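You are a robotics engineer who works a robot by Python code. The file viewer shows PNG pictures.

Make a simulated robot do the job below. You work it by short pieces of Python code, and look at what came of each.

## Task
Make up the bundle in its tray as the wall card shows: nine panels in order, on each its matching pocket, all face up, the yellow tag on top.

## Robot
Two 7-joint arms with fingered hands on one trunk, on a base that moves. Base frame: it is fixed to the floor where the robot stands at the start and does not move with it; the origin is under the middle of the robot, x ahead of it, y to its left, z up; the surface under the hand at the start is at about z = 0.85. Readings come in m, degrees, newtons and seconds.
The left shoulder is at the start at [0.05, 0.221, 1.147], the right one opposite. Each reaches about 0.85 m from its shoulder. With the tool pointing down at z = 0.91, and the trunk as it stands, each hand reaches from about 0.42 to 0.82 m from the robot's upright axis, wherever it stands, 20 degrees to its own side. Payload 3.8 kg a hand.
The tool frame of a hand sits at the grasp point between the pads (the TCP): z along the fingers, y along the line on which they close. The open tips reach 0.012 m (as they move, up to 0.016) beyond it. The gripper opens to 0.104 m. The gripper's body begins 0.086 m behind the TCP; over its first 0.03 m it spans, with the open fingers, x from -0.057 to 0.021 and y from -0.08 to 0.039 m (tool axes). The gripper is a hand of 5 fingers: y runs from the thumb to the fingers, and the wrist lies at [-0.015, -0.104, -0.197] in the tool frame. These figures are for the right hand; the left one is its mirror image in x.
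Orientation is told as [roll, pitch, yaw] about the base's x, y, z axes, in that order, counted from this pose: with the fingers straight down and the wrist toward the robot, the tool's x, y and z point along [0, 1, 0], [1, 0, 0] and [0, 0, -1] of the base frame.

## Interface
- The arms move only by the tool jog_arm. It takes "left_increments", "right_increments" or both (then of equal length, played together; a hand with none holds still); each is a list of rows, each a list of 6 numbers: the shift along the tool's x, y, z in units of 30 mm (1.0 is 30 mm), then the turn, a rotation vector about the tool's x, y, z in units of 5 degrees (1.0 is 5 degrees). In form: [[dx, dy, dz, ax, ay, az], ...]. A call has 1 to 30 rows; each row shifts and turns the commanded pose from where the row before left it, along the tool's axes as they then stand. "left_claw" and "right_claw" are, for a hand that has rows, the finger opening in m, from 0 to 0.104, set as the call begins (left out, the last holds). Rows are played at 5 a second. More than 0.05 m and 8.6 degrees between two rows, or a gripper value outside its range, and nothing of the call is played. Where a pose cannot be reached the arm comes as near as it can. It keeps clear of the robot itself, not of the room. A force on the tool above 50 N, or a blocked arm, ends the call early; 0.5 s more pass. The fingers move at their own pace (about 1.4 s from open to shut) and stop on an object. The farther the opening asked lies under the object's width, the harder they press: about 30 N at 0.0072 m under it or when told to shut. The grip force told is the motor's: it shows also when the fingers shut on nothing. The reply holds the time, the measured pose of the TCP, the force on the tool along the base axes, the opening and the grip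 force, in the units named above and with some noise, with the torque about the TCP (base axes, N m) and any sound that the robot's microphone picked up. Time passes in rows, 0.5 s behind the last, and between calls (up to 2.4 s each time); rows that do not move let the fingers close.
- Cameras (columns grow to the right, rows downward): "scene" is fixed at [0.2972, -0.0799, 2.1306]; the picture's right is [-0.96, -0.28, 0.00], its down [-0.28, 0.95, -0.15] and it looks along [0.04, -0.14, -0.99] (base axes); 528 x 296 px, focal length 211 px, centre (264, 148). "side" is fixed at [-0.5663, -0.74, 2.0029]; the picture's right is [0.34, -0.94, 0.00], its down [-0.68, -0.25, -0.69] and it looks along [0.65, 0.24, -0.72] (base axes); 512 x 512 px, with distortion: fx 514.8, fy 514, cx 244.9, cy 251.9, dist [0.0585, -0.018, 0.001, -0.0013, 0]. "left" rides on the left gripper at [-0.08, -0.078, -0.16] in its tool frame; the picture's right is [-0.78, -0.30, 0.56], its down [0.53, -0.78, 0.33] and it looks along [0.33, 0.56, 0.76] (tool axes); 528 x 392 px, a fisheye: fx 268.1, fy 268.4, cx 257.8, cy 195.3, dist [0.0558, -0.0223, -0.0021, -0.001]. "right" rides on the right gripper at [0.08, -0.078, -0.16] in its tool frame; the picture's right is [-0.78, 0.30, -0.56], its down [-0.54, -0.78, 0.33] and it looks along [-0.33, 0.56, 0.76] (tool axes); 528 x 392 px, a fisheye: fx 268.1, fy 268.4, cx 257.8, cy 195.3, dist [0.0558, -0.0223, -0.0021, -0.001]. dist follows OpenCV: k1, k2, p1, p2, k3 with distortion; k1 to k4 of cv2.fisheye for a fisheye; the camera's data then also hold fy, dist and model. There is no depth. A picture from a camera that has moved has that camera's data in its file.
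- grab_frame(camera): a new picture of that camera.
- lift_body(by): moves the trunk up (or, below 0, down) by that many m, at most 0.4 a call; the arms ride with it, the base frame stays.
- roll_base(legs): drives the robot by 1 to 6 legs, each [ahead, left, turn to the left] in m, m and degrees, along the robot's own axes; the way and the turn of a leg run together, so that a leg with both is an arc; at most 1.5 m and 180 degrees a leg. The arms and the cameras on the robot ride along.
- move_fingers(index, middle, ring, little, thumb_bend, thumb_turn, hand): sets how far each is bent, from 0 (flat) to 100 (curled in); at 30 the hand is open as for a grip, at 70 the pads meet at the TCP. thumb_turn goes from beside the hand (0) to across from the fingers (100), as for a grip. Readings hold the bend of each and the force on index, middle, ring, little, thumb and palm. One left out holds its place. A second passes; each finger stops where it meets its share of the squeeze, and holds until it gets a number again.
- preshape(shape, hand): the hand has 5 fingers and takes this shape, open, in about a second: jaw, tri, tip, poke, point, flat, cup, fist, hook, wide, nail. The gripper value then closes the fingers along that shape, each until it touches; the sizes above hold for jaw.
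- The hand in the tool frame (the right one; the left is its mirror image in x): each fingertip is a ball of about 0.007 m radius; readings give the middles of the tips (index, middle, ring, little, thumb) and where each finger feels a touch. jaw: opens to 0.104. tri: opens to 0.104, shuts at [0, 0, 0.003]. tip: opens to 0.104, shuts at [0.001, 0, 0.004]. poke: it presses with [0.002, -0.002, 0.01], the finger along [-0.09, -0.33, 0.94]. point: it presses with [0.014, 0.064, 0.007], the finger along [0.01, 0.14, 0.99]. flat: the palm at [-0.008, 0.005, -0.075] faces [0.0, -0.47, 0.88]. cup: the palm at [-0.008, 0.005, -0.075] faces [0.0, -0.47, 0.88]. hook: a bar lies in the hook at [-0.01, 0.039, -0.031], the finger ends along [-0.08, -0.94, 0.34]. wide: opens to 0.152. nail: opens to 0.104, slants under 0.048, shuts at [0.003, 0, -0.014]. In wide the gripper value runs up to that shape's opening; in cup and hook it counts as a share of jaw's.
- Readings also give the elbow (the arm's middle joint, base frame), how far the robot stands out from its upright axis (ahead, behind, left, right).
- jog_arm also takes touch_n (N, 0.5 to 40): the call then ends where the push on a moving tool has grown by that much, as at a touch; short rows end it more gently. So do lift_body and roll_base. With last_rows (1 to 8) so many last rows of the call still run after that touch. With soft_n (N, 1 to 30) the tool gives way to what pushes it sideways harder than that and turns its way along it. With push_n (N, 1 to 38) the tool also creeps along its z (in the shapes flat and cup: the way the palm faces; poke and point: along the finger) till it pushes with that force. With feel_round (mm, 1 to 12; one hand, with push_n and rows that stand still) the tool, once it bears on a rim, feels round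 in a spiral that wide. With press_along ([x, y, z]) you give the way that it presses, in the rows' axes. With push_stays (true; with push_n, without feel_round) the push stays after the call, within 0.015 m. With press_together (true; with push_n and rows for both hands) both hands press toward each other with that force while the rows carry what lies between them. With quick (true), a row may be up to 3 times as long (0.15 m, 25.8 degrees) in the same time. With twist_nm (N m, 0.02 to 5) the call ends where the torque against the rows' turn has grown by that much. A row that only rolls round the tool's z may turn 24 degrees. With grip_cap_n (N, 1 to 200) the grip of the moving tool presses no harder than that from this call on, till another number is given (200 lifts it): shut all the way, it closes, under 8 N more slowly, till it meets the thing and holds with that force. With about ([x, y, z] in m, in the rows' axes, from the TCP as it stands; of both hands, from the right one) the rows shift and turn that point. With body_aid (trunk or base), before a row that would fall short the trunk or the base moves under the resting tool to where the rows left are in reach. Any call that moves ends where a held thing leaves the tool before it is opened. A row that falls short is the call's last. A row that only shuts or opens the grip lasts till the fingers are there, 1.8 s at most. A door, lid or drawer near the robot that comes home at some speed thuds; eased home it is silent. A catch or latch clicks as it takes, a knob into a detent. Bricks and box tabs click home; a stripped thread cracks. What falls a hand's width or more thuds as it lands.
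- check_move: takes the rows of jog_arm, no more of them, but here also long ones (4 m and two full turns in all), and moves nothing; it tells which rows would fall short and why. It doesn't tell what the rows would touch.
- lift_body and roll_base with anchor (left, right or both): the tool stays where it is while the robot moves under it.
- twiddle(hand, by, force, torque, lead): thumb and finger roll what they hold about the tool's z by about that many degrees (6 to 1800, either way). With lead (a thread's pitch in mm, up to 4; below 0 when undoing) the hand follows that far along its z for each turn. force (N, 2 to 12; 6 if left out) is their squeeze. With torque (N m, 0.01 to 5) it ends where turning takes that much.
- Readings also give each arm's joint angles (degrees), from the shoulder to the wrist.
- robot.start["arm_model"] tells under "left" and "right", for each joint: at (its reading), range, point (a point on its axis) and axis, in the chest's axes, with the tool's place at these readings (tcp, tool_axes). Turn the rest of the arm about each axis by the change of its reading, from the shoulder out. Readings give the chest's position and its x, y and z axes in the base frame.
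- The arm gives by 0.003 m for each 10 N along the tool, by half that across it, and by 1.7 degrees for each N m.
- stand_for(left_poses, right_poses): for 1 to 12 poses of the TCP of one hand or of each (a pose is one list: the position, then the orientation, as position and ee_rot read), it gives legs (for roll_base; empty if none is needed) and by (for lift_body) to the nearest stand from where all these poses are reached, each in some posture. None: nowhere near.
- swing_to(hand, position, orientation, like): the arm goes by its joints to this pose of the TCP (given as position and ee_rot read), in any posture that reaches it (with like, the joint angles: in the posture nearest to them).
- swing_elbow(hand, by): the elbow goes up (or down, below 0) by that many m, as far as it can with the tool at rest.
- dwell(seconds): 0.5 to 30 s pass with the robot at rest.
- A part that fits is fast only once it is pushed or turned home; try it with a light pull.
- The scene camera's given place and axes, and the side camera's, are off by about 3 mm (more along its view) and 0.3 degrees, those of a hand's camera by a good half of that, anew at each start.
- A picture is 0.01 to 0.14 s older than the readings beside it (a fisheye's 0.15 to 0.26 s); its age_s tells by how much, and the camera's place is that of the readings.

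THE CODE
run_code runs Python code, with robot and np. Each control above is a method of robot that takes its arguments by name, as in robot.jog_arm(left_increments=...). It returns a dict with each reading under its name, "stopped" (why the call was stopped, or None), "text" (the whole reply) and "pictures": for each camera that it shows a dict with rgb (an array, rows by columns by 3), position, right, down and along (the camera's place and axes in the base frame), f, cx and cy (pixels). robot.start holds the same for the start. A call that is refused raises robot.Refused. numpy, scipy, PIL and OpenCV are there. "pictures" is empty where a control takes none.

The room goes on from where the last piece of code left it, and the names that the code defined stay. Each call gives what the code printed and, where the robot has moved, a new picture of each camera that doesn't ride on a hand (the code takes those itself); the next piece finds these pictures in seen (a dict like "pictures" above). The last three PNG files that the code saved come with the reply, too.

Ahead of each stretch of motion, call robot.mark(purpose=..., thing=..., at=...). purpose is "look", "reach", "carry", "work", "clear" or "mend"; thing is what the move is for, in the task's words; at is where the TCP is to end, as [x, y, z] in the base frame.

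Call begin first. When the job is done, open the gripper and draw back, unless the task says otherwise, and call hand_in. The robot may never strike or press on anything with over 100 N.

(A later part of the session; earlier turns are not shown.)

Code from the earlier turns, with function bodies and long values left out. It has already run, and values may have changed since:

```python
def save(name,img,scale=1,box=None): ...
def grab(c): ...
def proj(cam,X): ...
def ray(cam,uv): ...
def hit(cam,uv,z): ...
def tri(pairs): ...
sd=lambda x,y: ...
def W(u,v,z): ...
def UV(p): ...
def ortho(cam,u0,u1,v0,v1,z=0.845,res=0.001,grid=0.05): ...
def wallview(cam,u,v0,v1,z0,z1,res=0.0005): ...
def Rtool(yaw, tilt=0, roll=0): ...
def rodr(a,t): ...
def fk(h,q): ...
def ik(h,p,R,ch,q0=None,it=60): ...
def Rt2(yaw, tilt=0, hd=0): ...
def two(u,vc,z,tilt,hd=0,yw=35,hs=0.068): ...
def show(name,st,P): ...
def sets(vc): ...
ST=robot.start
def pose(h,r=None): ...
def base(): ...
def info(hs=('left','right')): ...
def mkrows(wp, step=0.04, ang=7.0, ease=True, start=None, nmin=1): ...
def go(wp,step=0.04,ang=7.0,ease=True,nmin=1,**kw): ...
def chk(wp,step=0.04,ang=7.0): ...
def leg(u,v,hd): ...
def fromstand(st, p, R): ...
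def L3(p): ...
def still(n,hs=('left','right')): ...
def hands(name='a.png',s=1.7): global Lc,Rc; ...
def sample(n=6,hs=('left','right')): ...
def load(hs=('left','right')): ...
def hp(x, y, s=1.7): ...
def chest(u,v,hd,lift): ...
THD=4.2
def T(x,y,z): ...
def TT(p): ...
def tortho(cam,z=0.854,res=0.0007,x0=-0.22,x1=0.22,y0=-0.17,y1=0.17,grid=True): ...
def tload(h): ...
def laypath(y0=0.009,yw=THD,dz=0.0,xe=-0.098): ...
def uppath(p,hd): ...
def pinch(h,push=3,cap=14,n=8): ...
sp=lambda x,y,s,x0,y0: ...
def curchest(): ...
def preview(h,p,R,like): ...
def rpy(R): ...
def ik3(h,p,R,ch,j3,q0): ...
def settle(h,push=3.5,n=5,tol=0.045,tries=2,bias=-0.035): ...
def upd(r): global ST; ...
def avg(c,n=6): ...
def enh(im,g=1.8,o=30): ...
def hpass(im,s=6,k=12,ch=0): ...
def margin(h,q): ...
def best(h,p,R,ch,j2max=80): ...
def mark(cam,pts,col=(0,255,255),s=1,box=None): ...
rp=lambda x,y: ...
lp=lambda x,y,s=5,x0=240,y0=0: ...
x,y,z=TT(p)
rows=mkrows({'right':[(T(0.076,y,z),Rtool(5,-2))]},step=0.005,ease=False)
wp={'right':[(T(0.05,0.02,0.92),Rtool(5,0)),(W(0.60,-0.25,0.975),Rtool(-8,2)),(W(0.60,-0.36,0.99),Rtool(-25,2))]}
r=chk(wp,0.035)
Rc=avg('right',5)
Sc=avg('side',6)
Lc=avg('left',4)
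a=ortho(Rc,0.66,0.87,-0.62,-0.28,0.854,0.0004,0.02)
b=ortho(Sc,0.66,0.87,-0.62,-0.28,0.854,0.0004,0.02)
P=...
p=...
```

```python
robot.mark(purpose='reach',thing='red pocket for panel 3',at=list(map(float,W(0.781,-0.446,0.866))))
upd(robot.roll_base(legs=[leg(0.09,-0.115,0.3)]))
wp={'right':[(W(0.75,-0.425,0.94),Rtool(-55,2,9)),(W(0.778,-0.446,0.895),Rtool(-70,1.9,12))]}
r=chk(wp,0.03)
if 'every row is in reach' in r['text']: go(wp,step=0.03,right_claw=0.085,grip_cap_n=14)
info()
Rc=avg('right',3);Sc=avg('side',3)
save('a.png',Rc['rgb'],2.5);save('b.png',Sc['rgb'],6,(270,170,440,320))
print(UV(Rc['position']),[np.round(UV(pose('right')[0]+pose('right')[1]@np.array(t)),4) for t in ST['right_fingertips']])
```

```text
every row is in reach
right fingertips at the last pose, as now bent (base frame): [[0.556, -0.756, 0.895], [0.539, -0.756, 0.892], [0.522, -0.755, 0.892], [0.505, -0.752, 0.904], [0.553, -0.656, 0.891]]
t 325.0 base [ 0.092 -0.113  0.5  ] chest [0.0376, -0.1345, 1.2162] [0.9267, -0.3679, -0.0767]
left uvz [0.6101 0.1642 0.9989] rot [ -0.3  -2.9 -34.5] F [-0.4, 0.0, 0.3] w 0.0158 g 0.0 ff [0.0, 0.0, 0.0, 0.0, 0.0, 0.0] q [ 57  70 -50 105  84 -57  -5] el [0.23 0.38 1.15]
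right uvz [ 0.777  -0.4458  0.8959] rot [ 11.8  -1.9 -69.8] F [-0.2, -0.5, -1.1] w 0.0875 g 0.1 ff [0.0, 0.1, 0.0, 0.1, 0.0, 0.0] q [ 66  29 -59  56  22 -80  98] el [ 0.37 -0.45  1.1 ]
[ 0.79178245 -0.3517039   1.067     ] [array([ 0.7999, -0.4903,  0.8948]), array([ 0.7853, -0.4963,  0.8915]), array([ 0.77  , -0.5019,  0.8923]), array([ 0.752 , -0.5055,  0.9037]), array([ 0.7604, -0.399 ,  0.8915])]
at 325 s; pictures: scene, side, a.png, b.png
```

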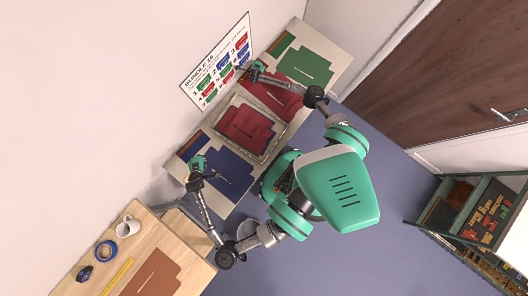

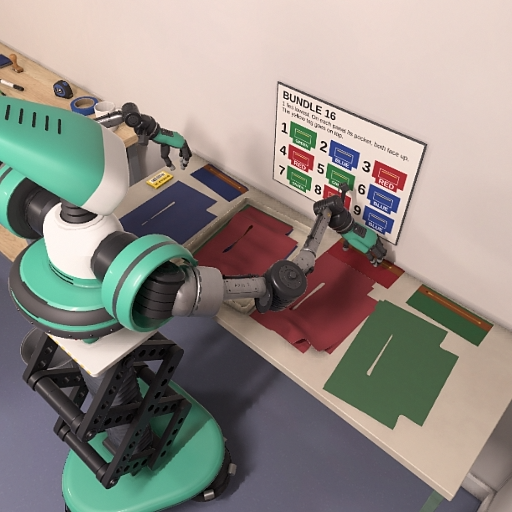

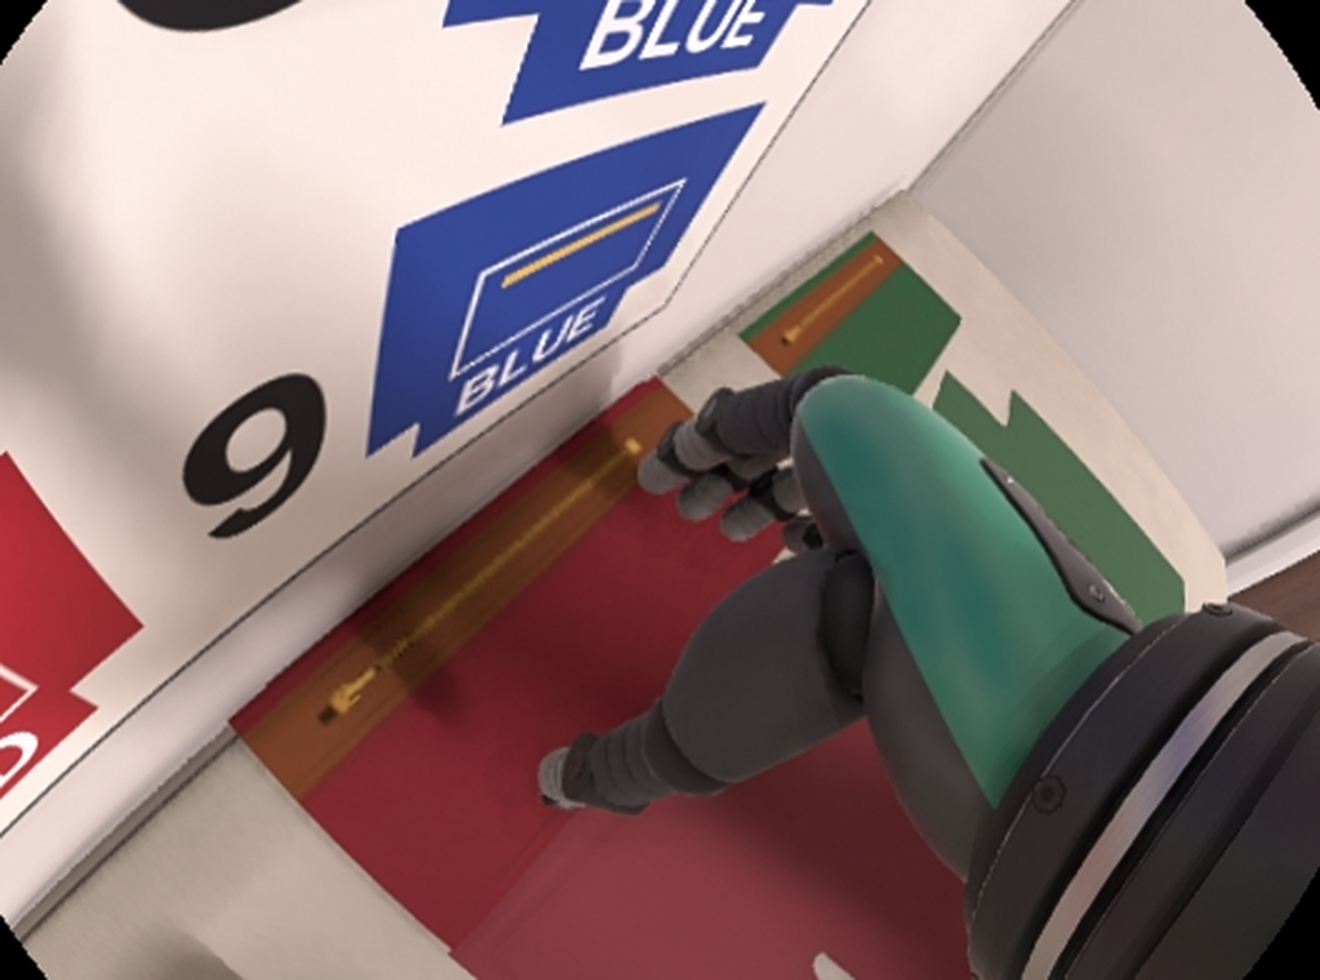

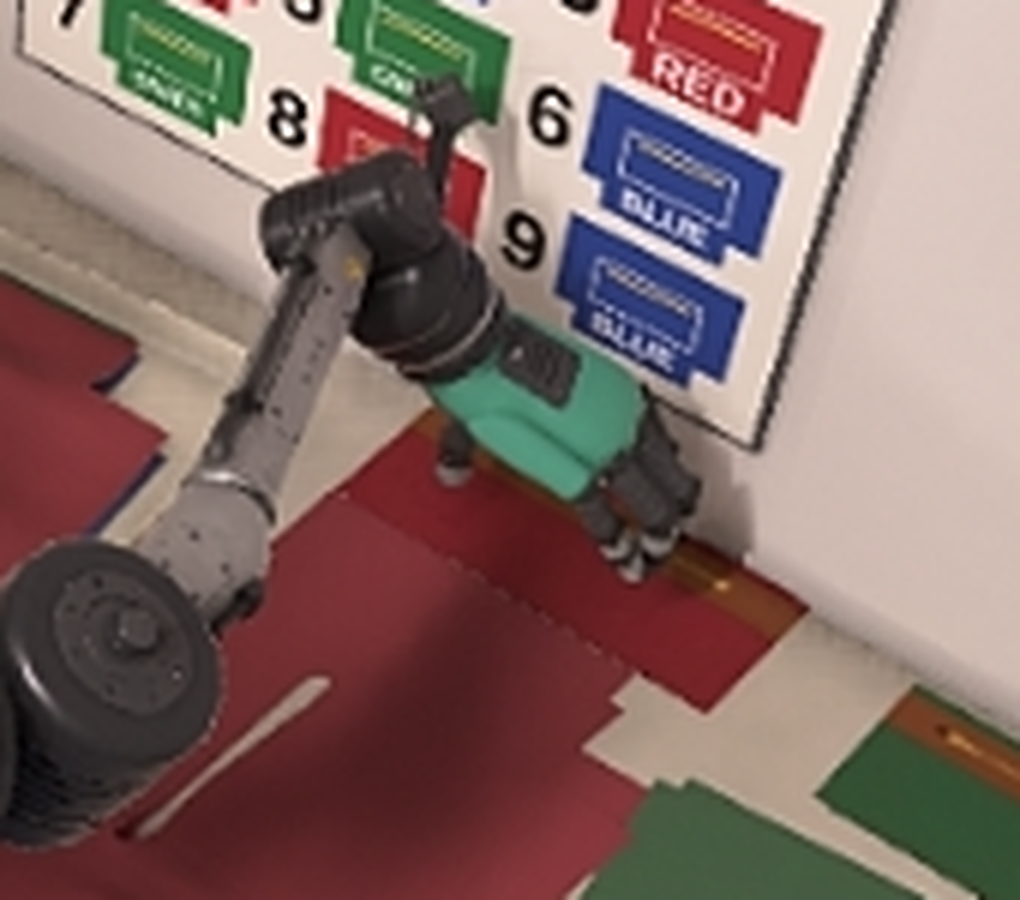

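```python
go({'right':[(W(0.785,-0.446,0.868),Rtool(-70,1.9,12))]},step=0.012)
settle('right',push=2.6,n=5,tol=0.04,bias=-0.025)
print(ST.get('right_mean force'))
upd(robot.jog_arm(**still(4,['right']),right_claw=0.055))
info(['right']);print(tload('right'),ST.get('right_mean force'))
Rc=avg('right',3);Sc=avg('side',3)
save('a.png',Rc['rgb'],2.5);save('b.png',enh(Sc['rgb'],1.5,10),9,(310,210,420,310))
```

```text
settle F 3.4 tx 0.145 z 0.8654 w 0.0830 g 7.8 [12.1, -2.0, -92.3]
[-0.17, 0.12, 1.0]
t 329.1 base [ 0.092 -0.113  0.5  ] chest [0.0373, -0.1342, 1.2162] [0.9267, -0.368, -0.0764]
right uvz [ 0.7851 -0.4458  0.8648] rot [ 12.   -2.2 -70.1] F [0.0, -0.6, 3.4] w 0.0353 g 1.7 ff [0.1, 0.0, 0.0, 0.0, 0.0, 0.0] q [ 66  25 -59  47  20 -74  98] el [ 0.37 -0.43  1.1 ]
(np.float64(3.2957329846925716), np.float64(-0.03455045506737355)) [-0.19, -0.2, 2.47]
at 330 s; pictures: scene, side, a.png, b.png
```

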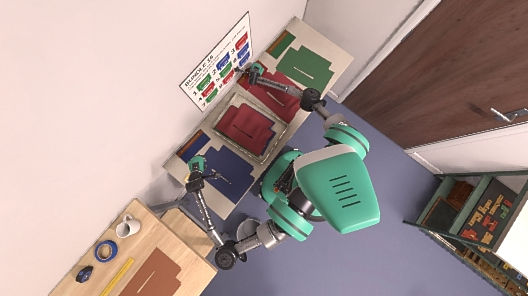

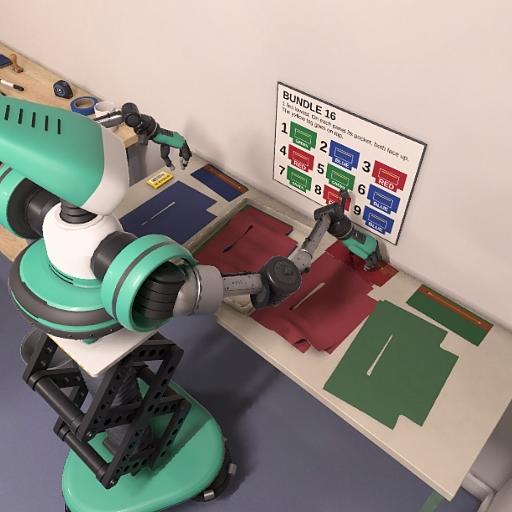

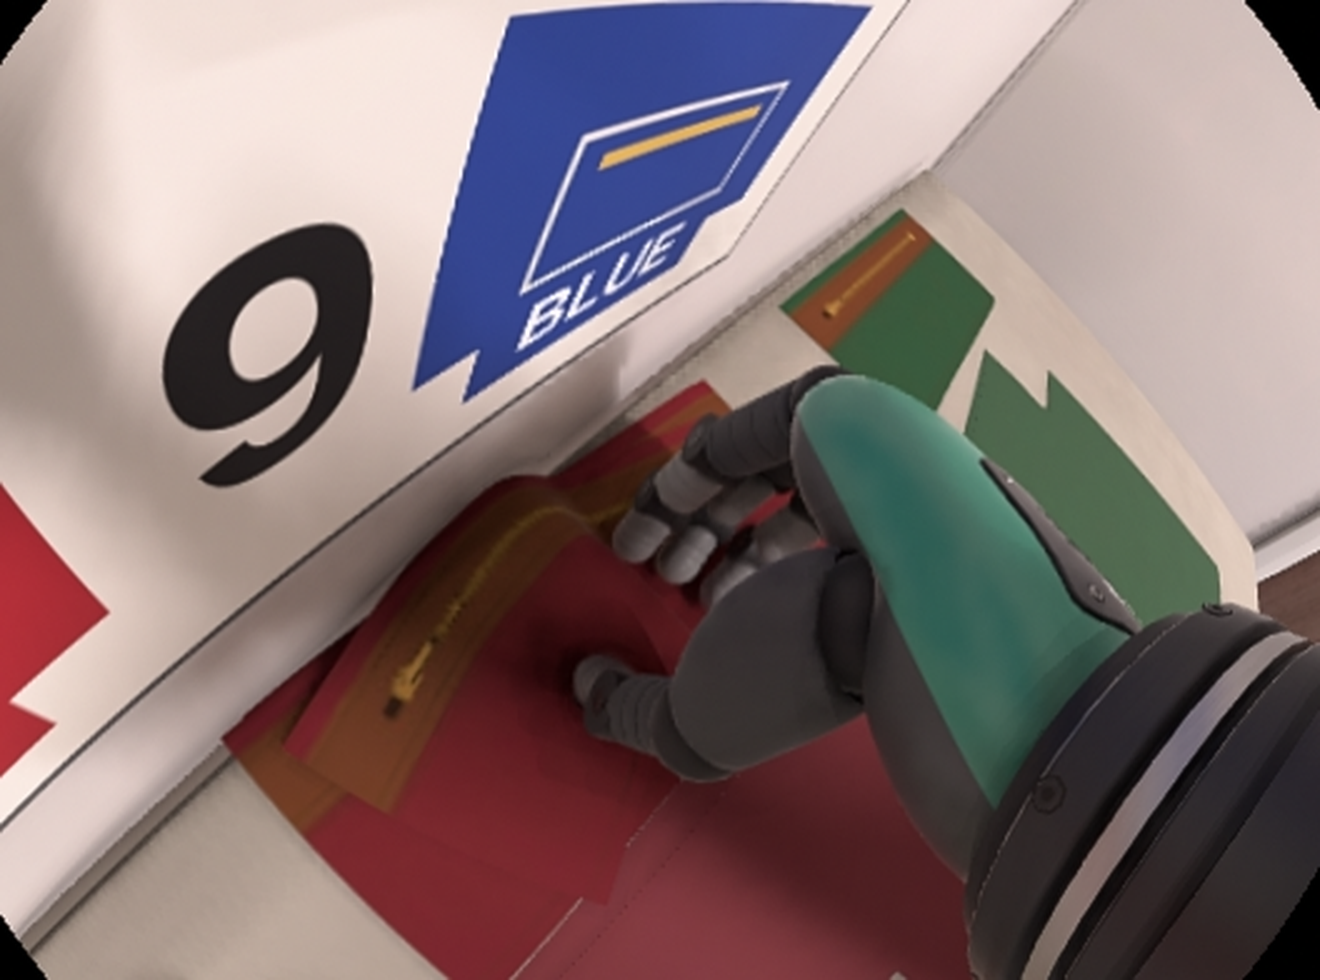

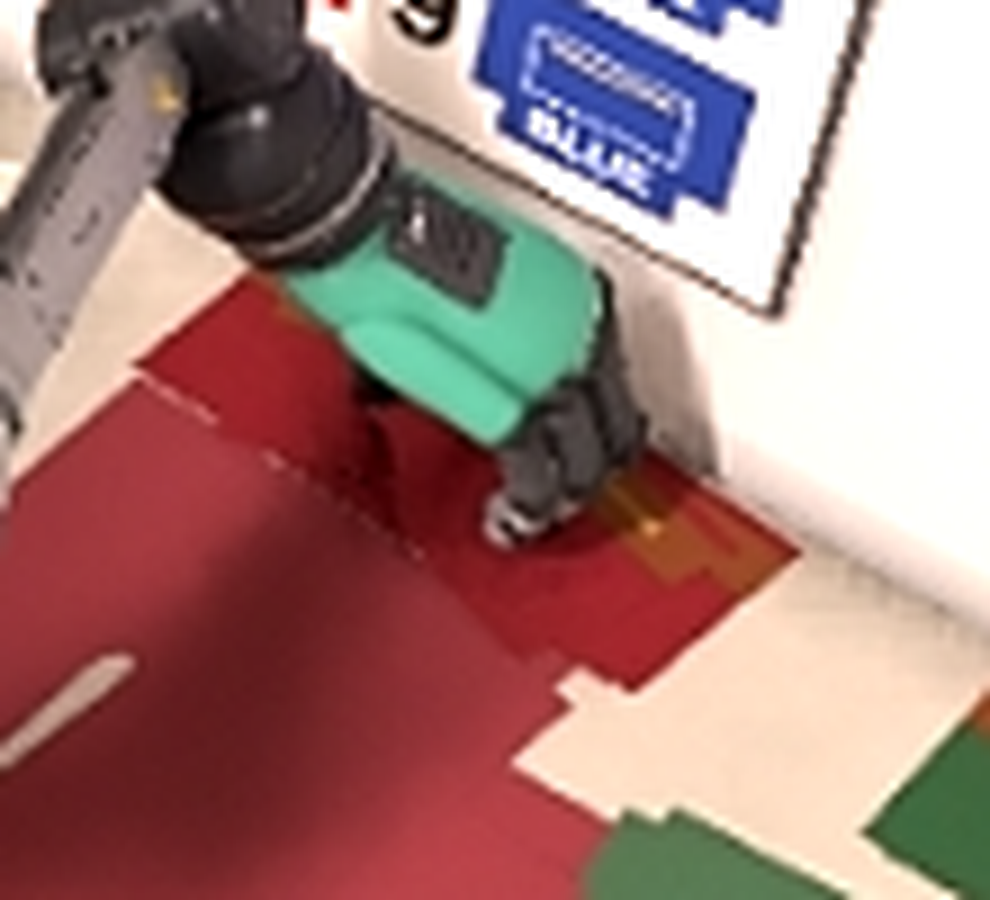

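```python
def finish(h,cap=14,rise=0.03):
    upd(robot.jog_arm(**{h+'_increments':[[0,0,-rise,0,0,0]]+[[0]*6]*5,h+'_claw':0.0},grip_cap_n=cap))
    print('  w',ST[h+'_gripper_width'],ST[h+'_grasp_force'],np.round(tload(h),3))
    for k in range(2):
        if ST[h+'_gripper_width']<0.012 and ST[h+'_grasp_force']>0.75*cap: break
        upd(robot.jog_arm(**still(2,[h])));print('  w',ST[h+'_gripper_width'],ST[h+'_grasp_force'],np.round(tload(h),3))
finish('right')
robot.mark(purpose='carry',thing='red pocket for panel 3',at=list(map(float,T(0.018,0.005,0.88))))
wp={'right':[(W(0.78,-0.446,0.91),Rtool(-70,1.9,12)),(W(0.755,-0.435,0.985),Rtool(-62,2,12))]}
go(wp,step=0.025)
info(['right'])
Rc=avg('right',3);Sc=avg('side',3)
save('a.png',Rc['rgb'],2.5);save('b.png',enh(Sc['rgb'],1.5,10),7,(290,180,430,310))
```

```text
w 0.009 14.4 [1.081 0.022]
t 333.4 base [ 0.092 -0.113  0.5  ] chest [0.0374, -0.1344, 1.2165] [0.9267, -0.3679, -0.0763]
right uvz [ 0.7537 -0.436   0.9847] rot [ 12.4  -2.3 -62.2] F [-0.4, 0.3, -0.2] w 0.006 g 13.9 ff [0.0, 0.0, 0.1, 0.1, 0.0, 0.1] q [ 68  39 -55  75  26 -89  91] el [ 0.35 -0.49  1.12]
at 334 s; pictures: scene, side, a.png, b.png
```

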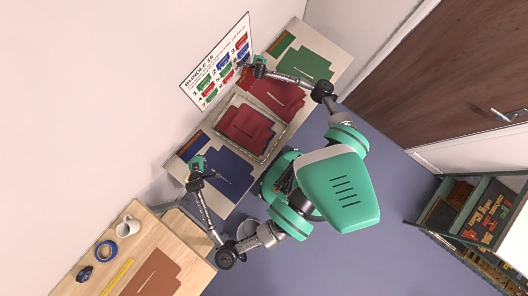

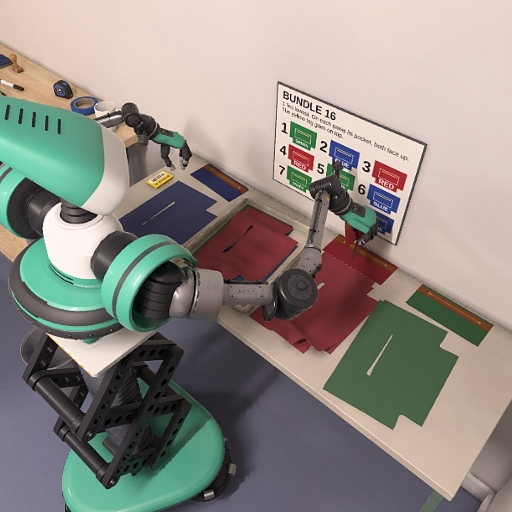

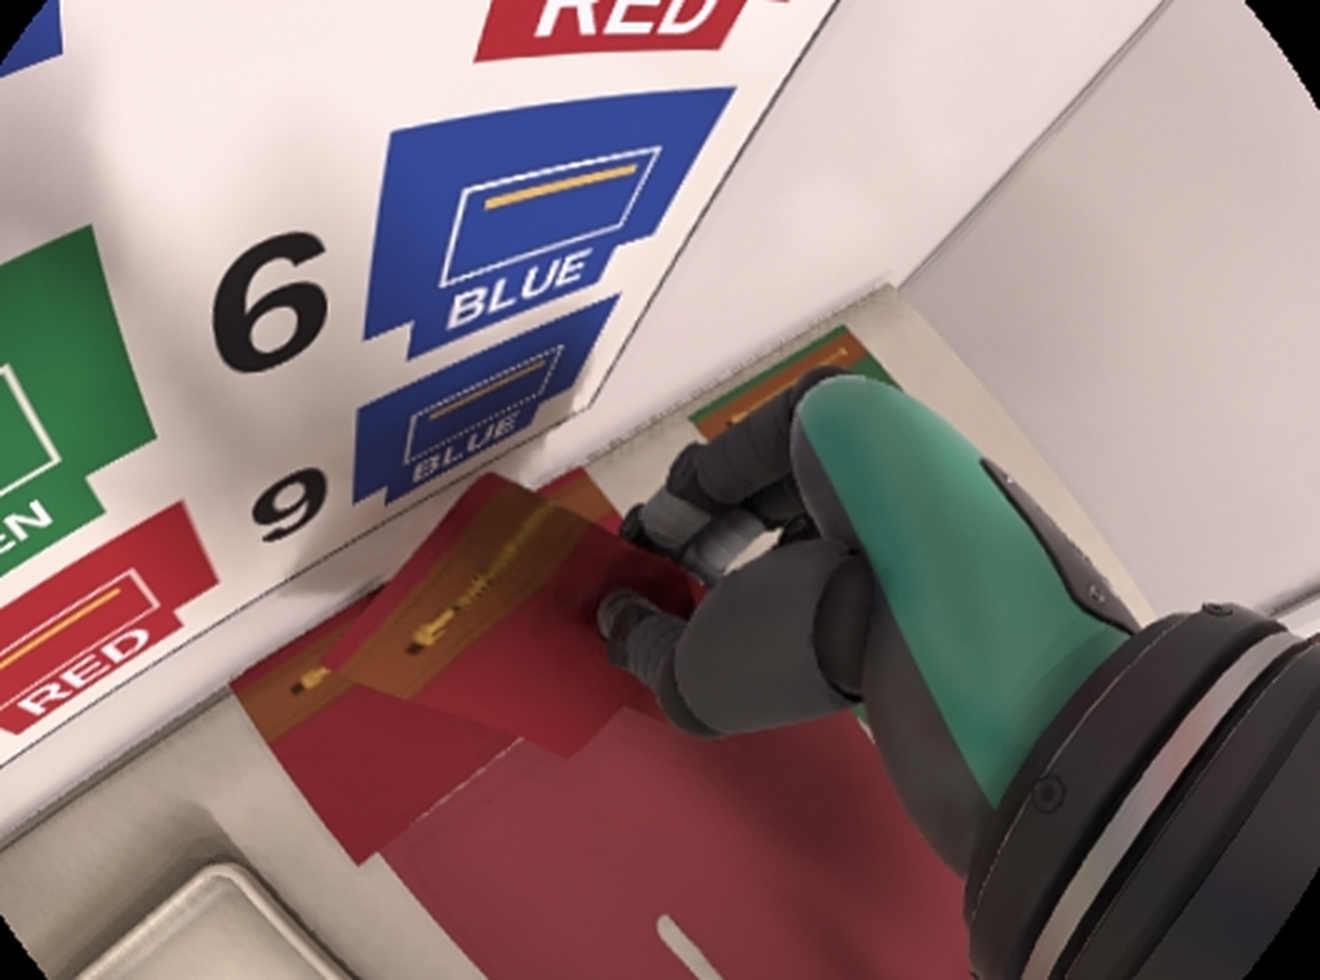

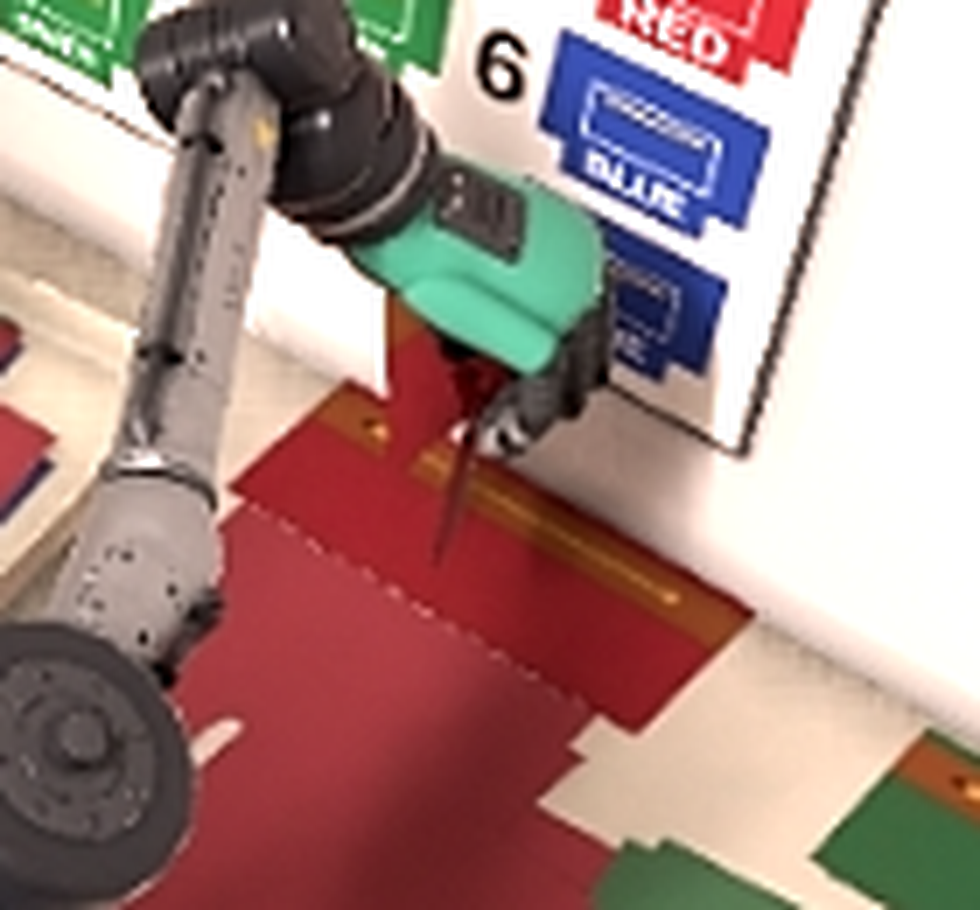

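```python
wp={'right':[(W(0.70,-0.33,1.0),Rtool(-25,5,12)),(T(0.07,0.005,0.985),Rtool(18,8,12))]}
r=chk(wp,0.035)
if 'every row is in reach' in r['text']: go(wp,step=0.035)
info(['right'])
Sc=avg('side',3);save('b.png',enh(Sc['rgb'],1.5,10),7,(180,150,320,290))
hands('a.png')
save('c.png',enh(Lc['rgb'],1.7,10),5,(280,0,528,160))
```

```text
every row is in reach
right fingertips at the last pose, as now bent (base frame): [[0.556, -0.375, 0.984], [0.553, -0.391, 0.981], [0.549, -0.407, 0.981], [0.548, -0.426, 0.989], [0.543, -0.379, 0.986]]
t 336.7 base [ 0.092 -0.113  0.5  ] chest [0.0378, -0.1344, 1.2157] [0.9266, -0.3679, -0.0771]
right uvz [ 0.6484 -0.1438  0.9845] rot [12.2 -7.9 18. ] F [0.1, -0.3, 0.9] w 0.0026 g 14.1 ff [0.0, 0.0, 0.0, 0.0, 0.1, 0.0] q [ 62  39 -60 104  47 -61  45] el [ 0.34 -0.49  1.1 ]
at 337 s; pictures: scene, side, b.png, a.png, c.png
```

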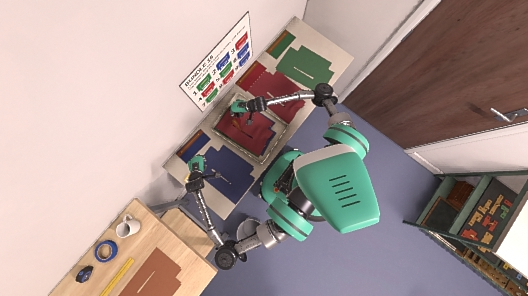

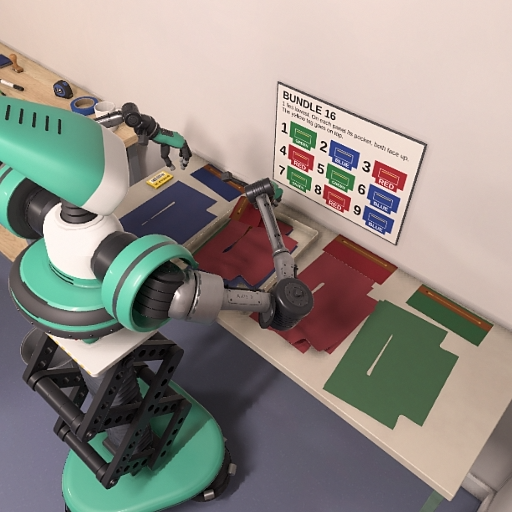

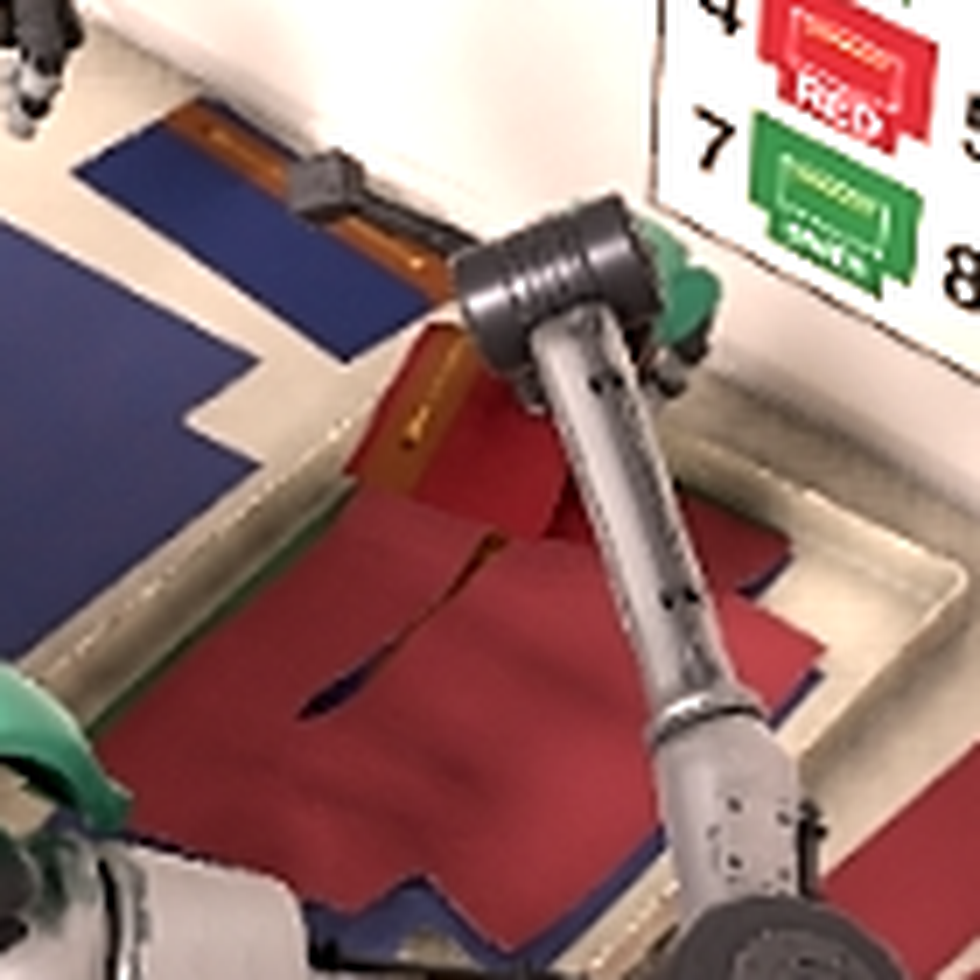

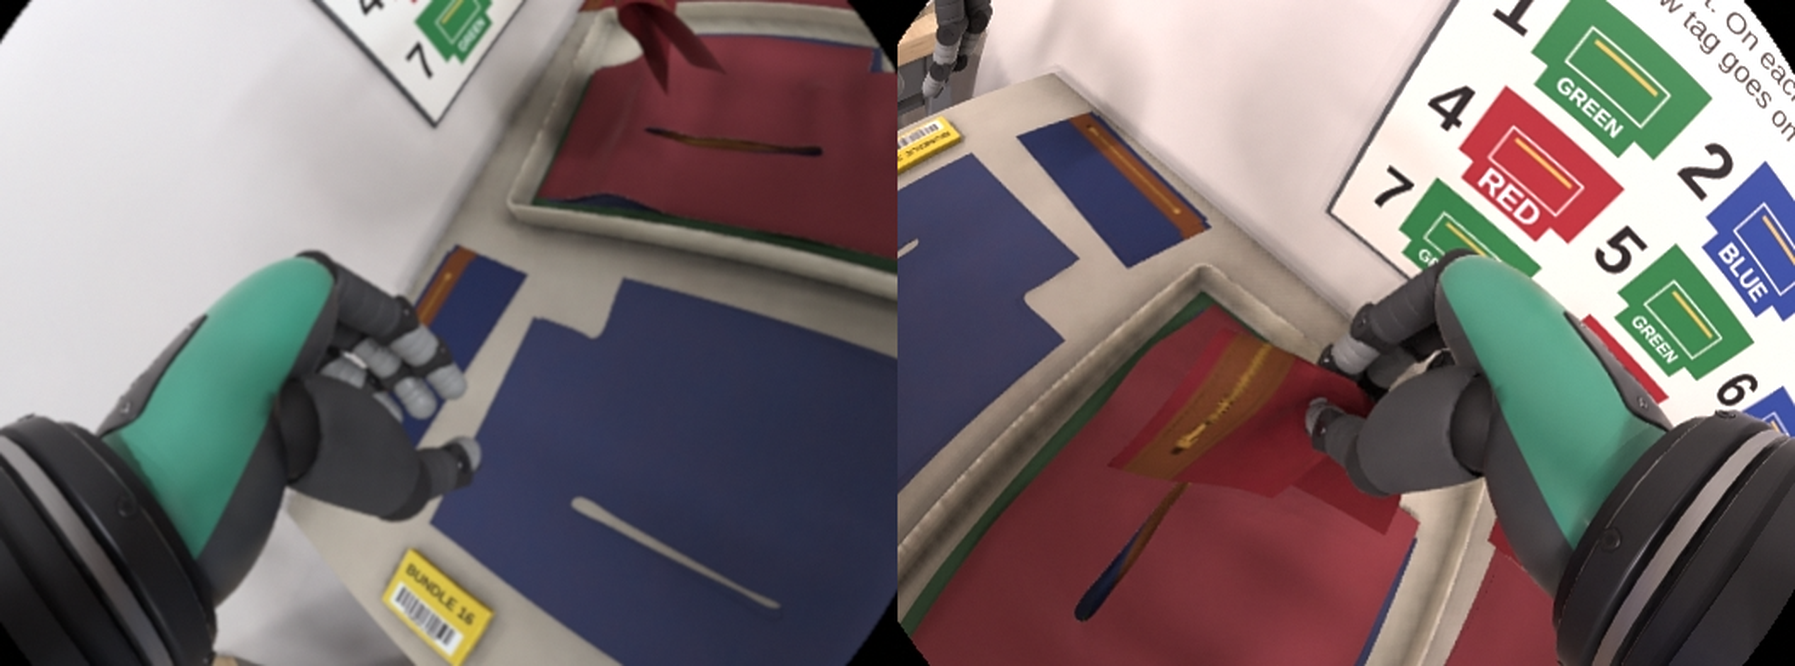

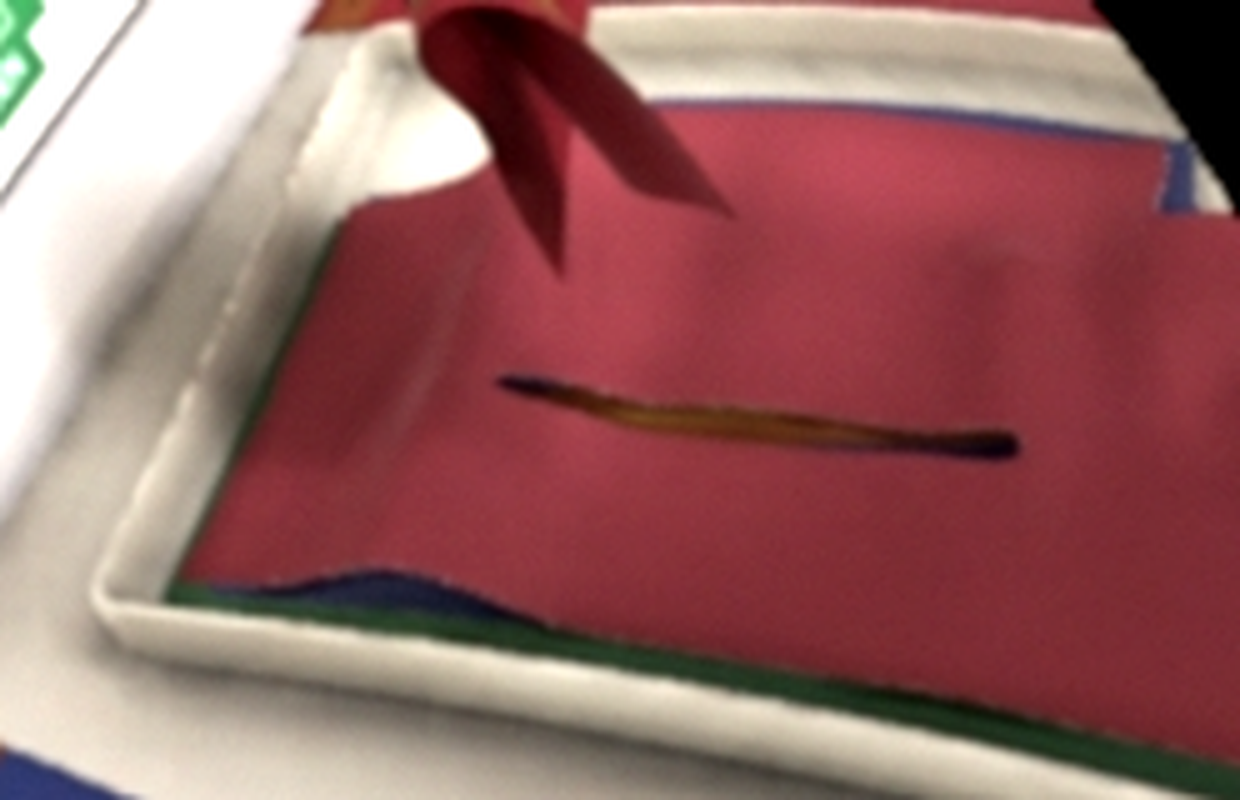

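```python
lp=lambda x,y,s=5,x0=240,y0=0:(Lc,(x0+(x+.5)/s-.5,y0+(y+.5)/s-.5))
A,e=tri([hp(1108,466),sp(345,470,7,180,150),lp(735,217,5,280)]);print('near L',np.round(TT(A),3),e)
B,e=tri([hp(1277,497),sp(547,538,7,180,150)]);print('near R',np.round(TT(B),3),e)
for z in (0.89,0.90,0.91,0.92): print(z,'far R',np.round(TT(hit(*hp(1385,533),z)),3),'far L',np.round(TT(hit(*lp(562,282,5,280),z)),3))
C,e=tri([hp(1228,325),sp(430,325,7,180,150)]);print('crest L',np.round(TT(C),3),e)
print(np.round(TT(pose('right')[0]),3))
```

```text
near L [0.002 0.067 0.957] [array([-1.6, -0.1]), array([0.2, 0.2]), array([-0.6, -0.4])]
near R [ 0.055 -0.002  0.918] [array([ 0.3, -0.1]), array([-0.1,  0. ])]
0.89 far R [ 0.088 -0.077  0.89 ] far L [0.069 0.017 0.89 ]
0.9 far R [ 0.083 -0.073  0.9  ] far L [0.064 0.028 0.9  ]
0.91 far R [ 0.078 -0.069  0.91 ] far L [0.059 0.039 0.91 ]
0.92 far R [ 0.073 -0.065  0.92 ] far L [0.054 0.05  0.92 ]
crest L [0.055 0.06  1.01 ] [array([-3.8,  2.2]), array([ 0.7, -0.6])]
[0.069 0.008 0.984]
at 337 s; pictures: none, as the robot has not moved
```

```python
wp={'right':[(T(0.082,0.018,0.952),Rtool(21,9,12)),(T(0.055,0.015,0.935),Rtool(21,2,12)),(T(0.012,0.012,0.918),Rtool(21,-8,12)),(T(0.014,0.012,0.898),Rtool(21,-5,12)),(T(0.02,0.012,0.882),Rtool(21,1,12))]}
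r=chk(wp,0.016,5)
if 'every row is in reach' in r['text']: go(wp,step=0.016,ang=5)
info(['right']);print(tload('right'))
Sc=avg('side',3);save('b.png',enh(Sc['rgb'],1.5,10),7,(180,170,320,300))
hands('a.png')
save('c.png',enh(Lc['rgb'],1.7,10),5,(280,0,528,160))
```

```text
every row is in reach
right fingertips at the last pose, as now bent (base frame): [[0.509, -0.356, 0.881], [0.507, -0.372, 0.878], [0.503, -0.389, 0.878], [0.503, -0.407, 0.886], [0.497, -0.361, 0.883]]
t 339.4 base [ 0.092 -0.113  0.5  ] chest [0.0373, -0.1343, 1.2164] [0.9267, -0.3679, -0.0763]
right uvz [ 0.6005 -0.1455  0.8838] rot [12.  -0.9 20.9] F [0.8, 1.5, 1.4] w 0.0029 g 14.1 ff [0.1, 0.0, 0.0, 0.1, 0.1, 0.0] q [ 54  40 -65 104  45 -57  44] el [ 0.32 -0.5   1.07]
(np.float64(1.0419116254863017), np.float64(0.019180865178138603))
at 340 s; pictures: scene, side, b.png, a.png, c.png
```

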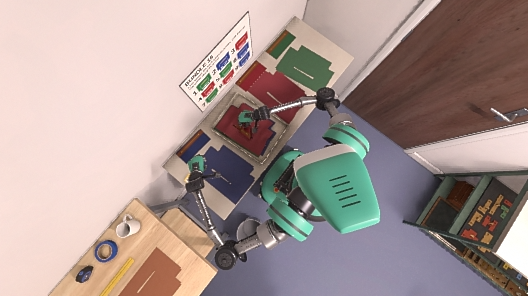

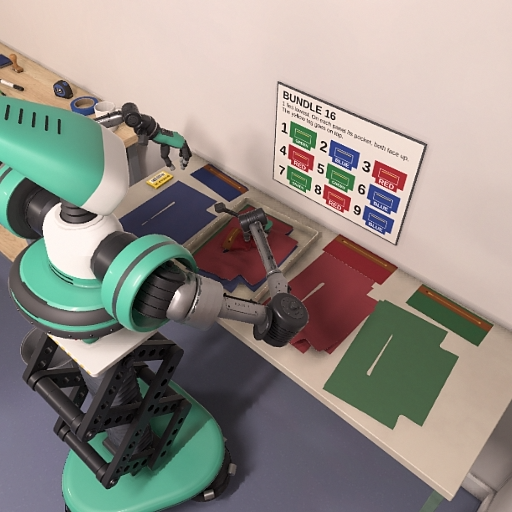

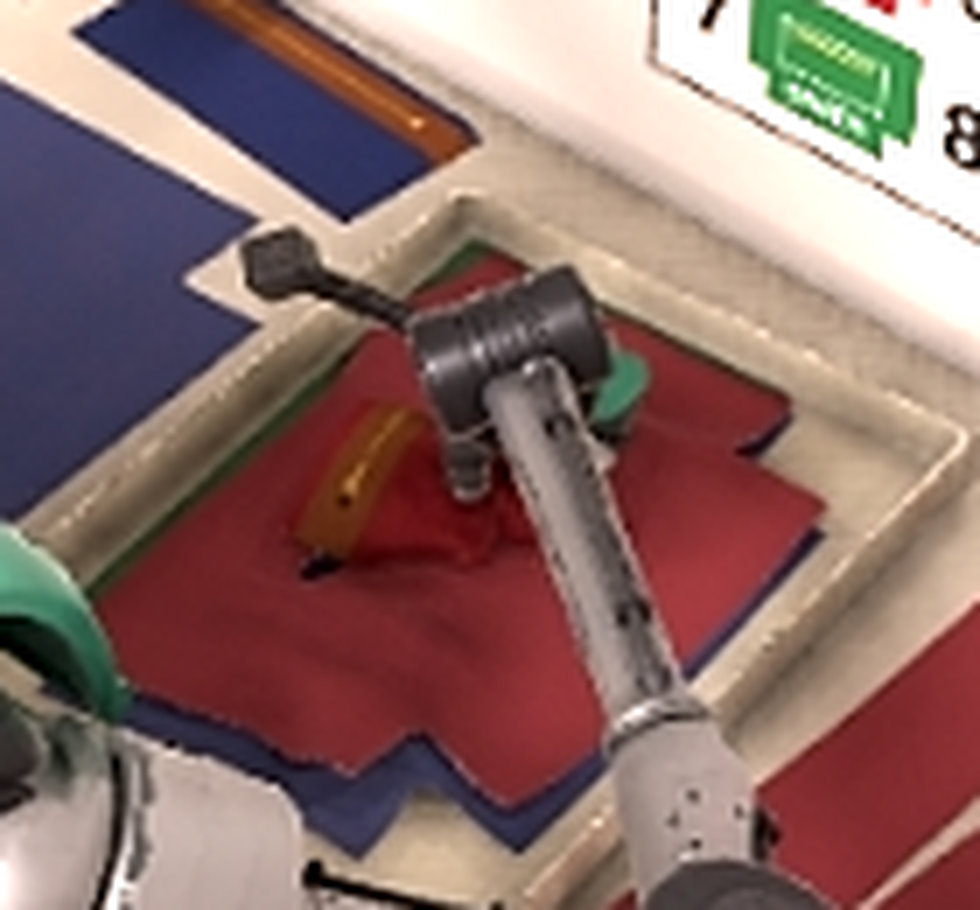

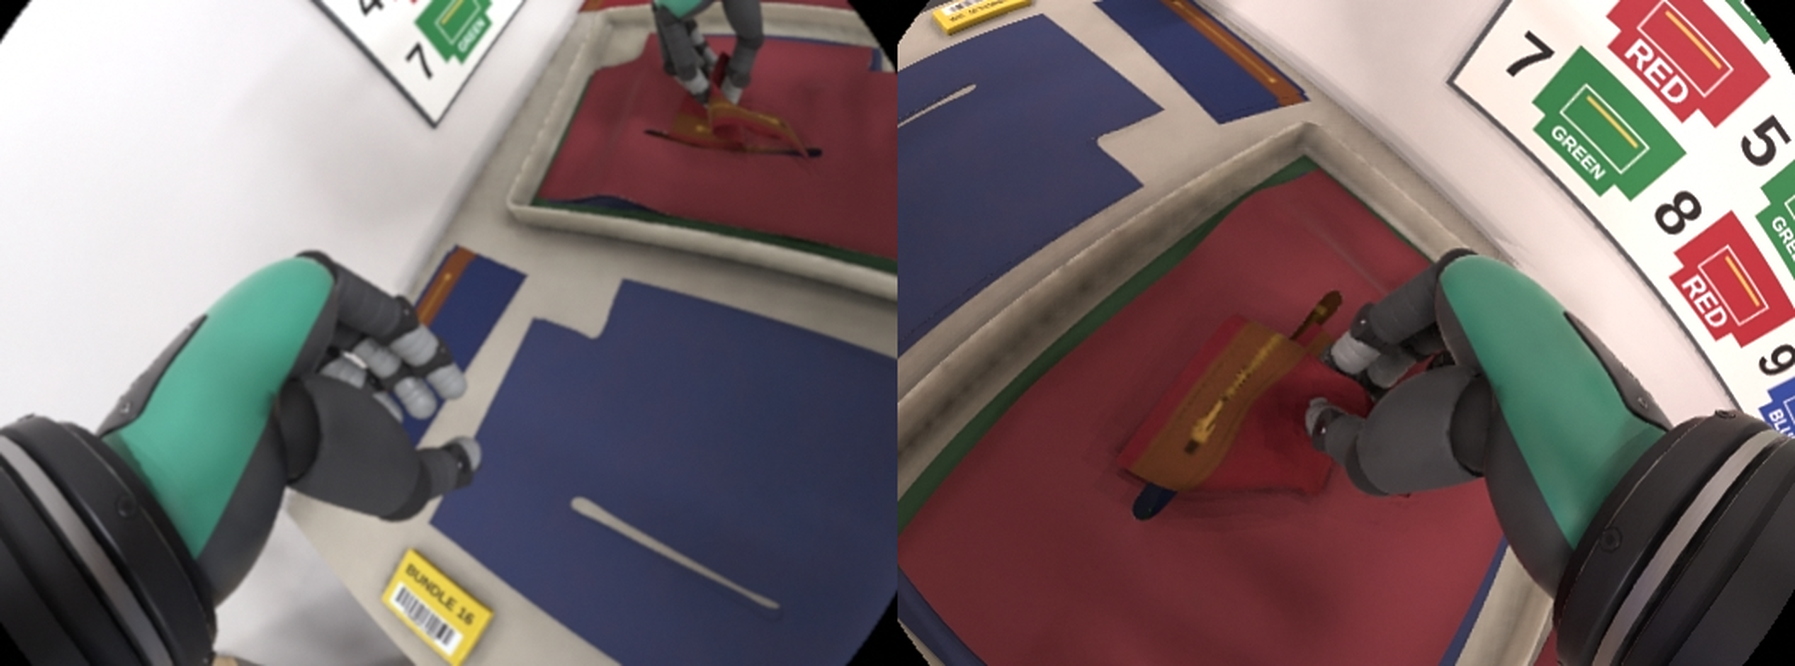

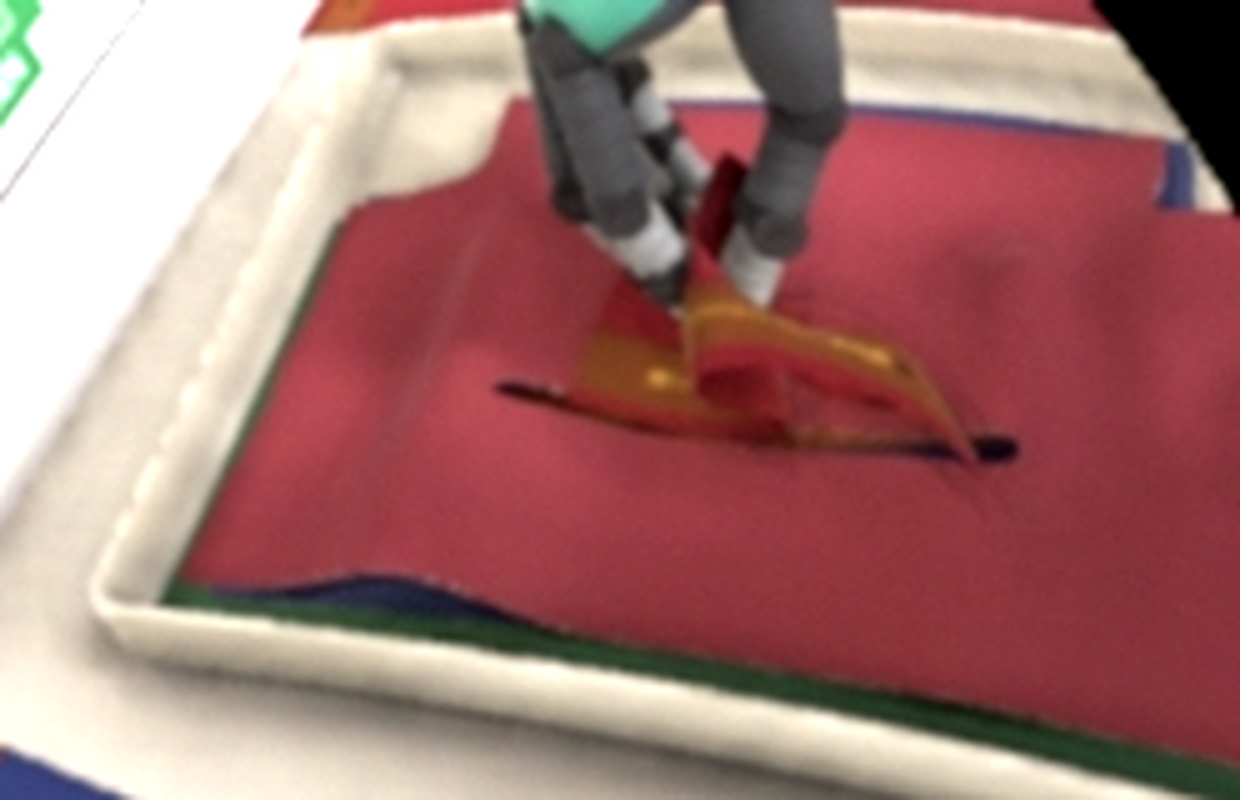

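```python
robot.mark(purpose='work',thing='red pocket, spread it on panel 3',at=list(map(float,T(0.022,0.012,0.875))))
rows=mkrows({'right':[(T(0.022,0.012,0.878),Rtool(21,2,12))]},step=0.0015,ease=False)
rows['right_increments']+=[[0]*6]*4
upd(robot.jog_arm(**rows,right_claw=0.104,push_n=1.3))
info(['right']);print(tload('right'))
Sc=avg('side',3);save('b.png',enh(Sc['rgb'],1.5,10),7,(180,170,320,300))
hands('a.png')
save('c.png',enh(Lc['rgb'],1.7,10),5,(280,0,528,160))
```

```text
t 341.6 base [ 0.092 -0.113  0.5  ] chest [0.0375, -0.1344, 1.2164] [0.9267, -0.3679, -0.0765]
right uvz [ 0.5999 -0.1433  0.8763] rot [12.3 -1.8 21. ] F [-0.3, 0.6, 0.6] w 0.103 g 0.1 ff [0.1, 0.0, 0.0, 0.0, 0.0, 0.0] q [ 53  40 -66 104  43 -55  45] el [ 0.32 -0.49  1.06]
(np.float64(0.46907682348524277), np.float64(0.015418640373312269))
at 342 s; pictures: scene, side, b.png, a.png, c.png
```

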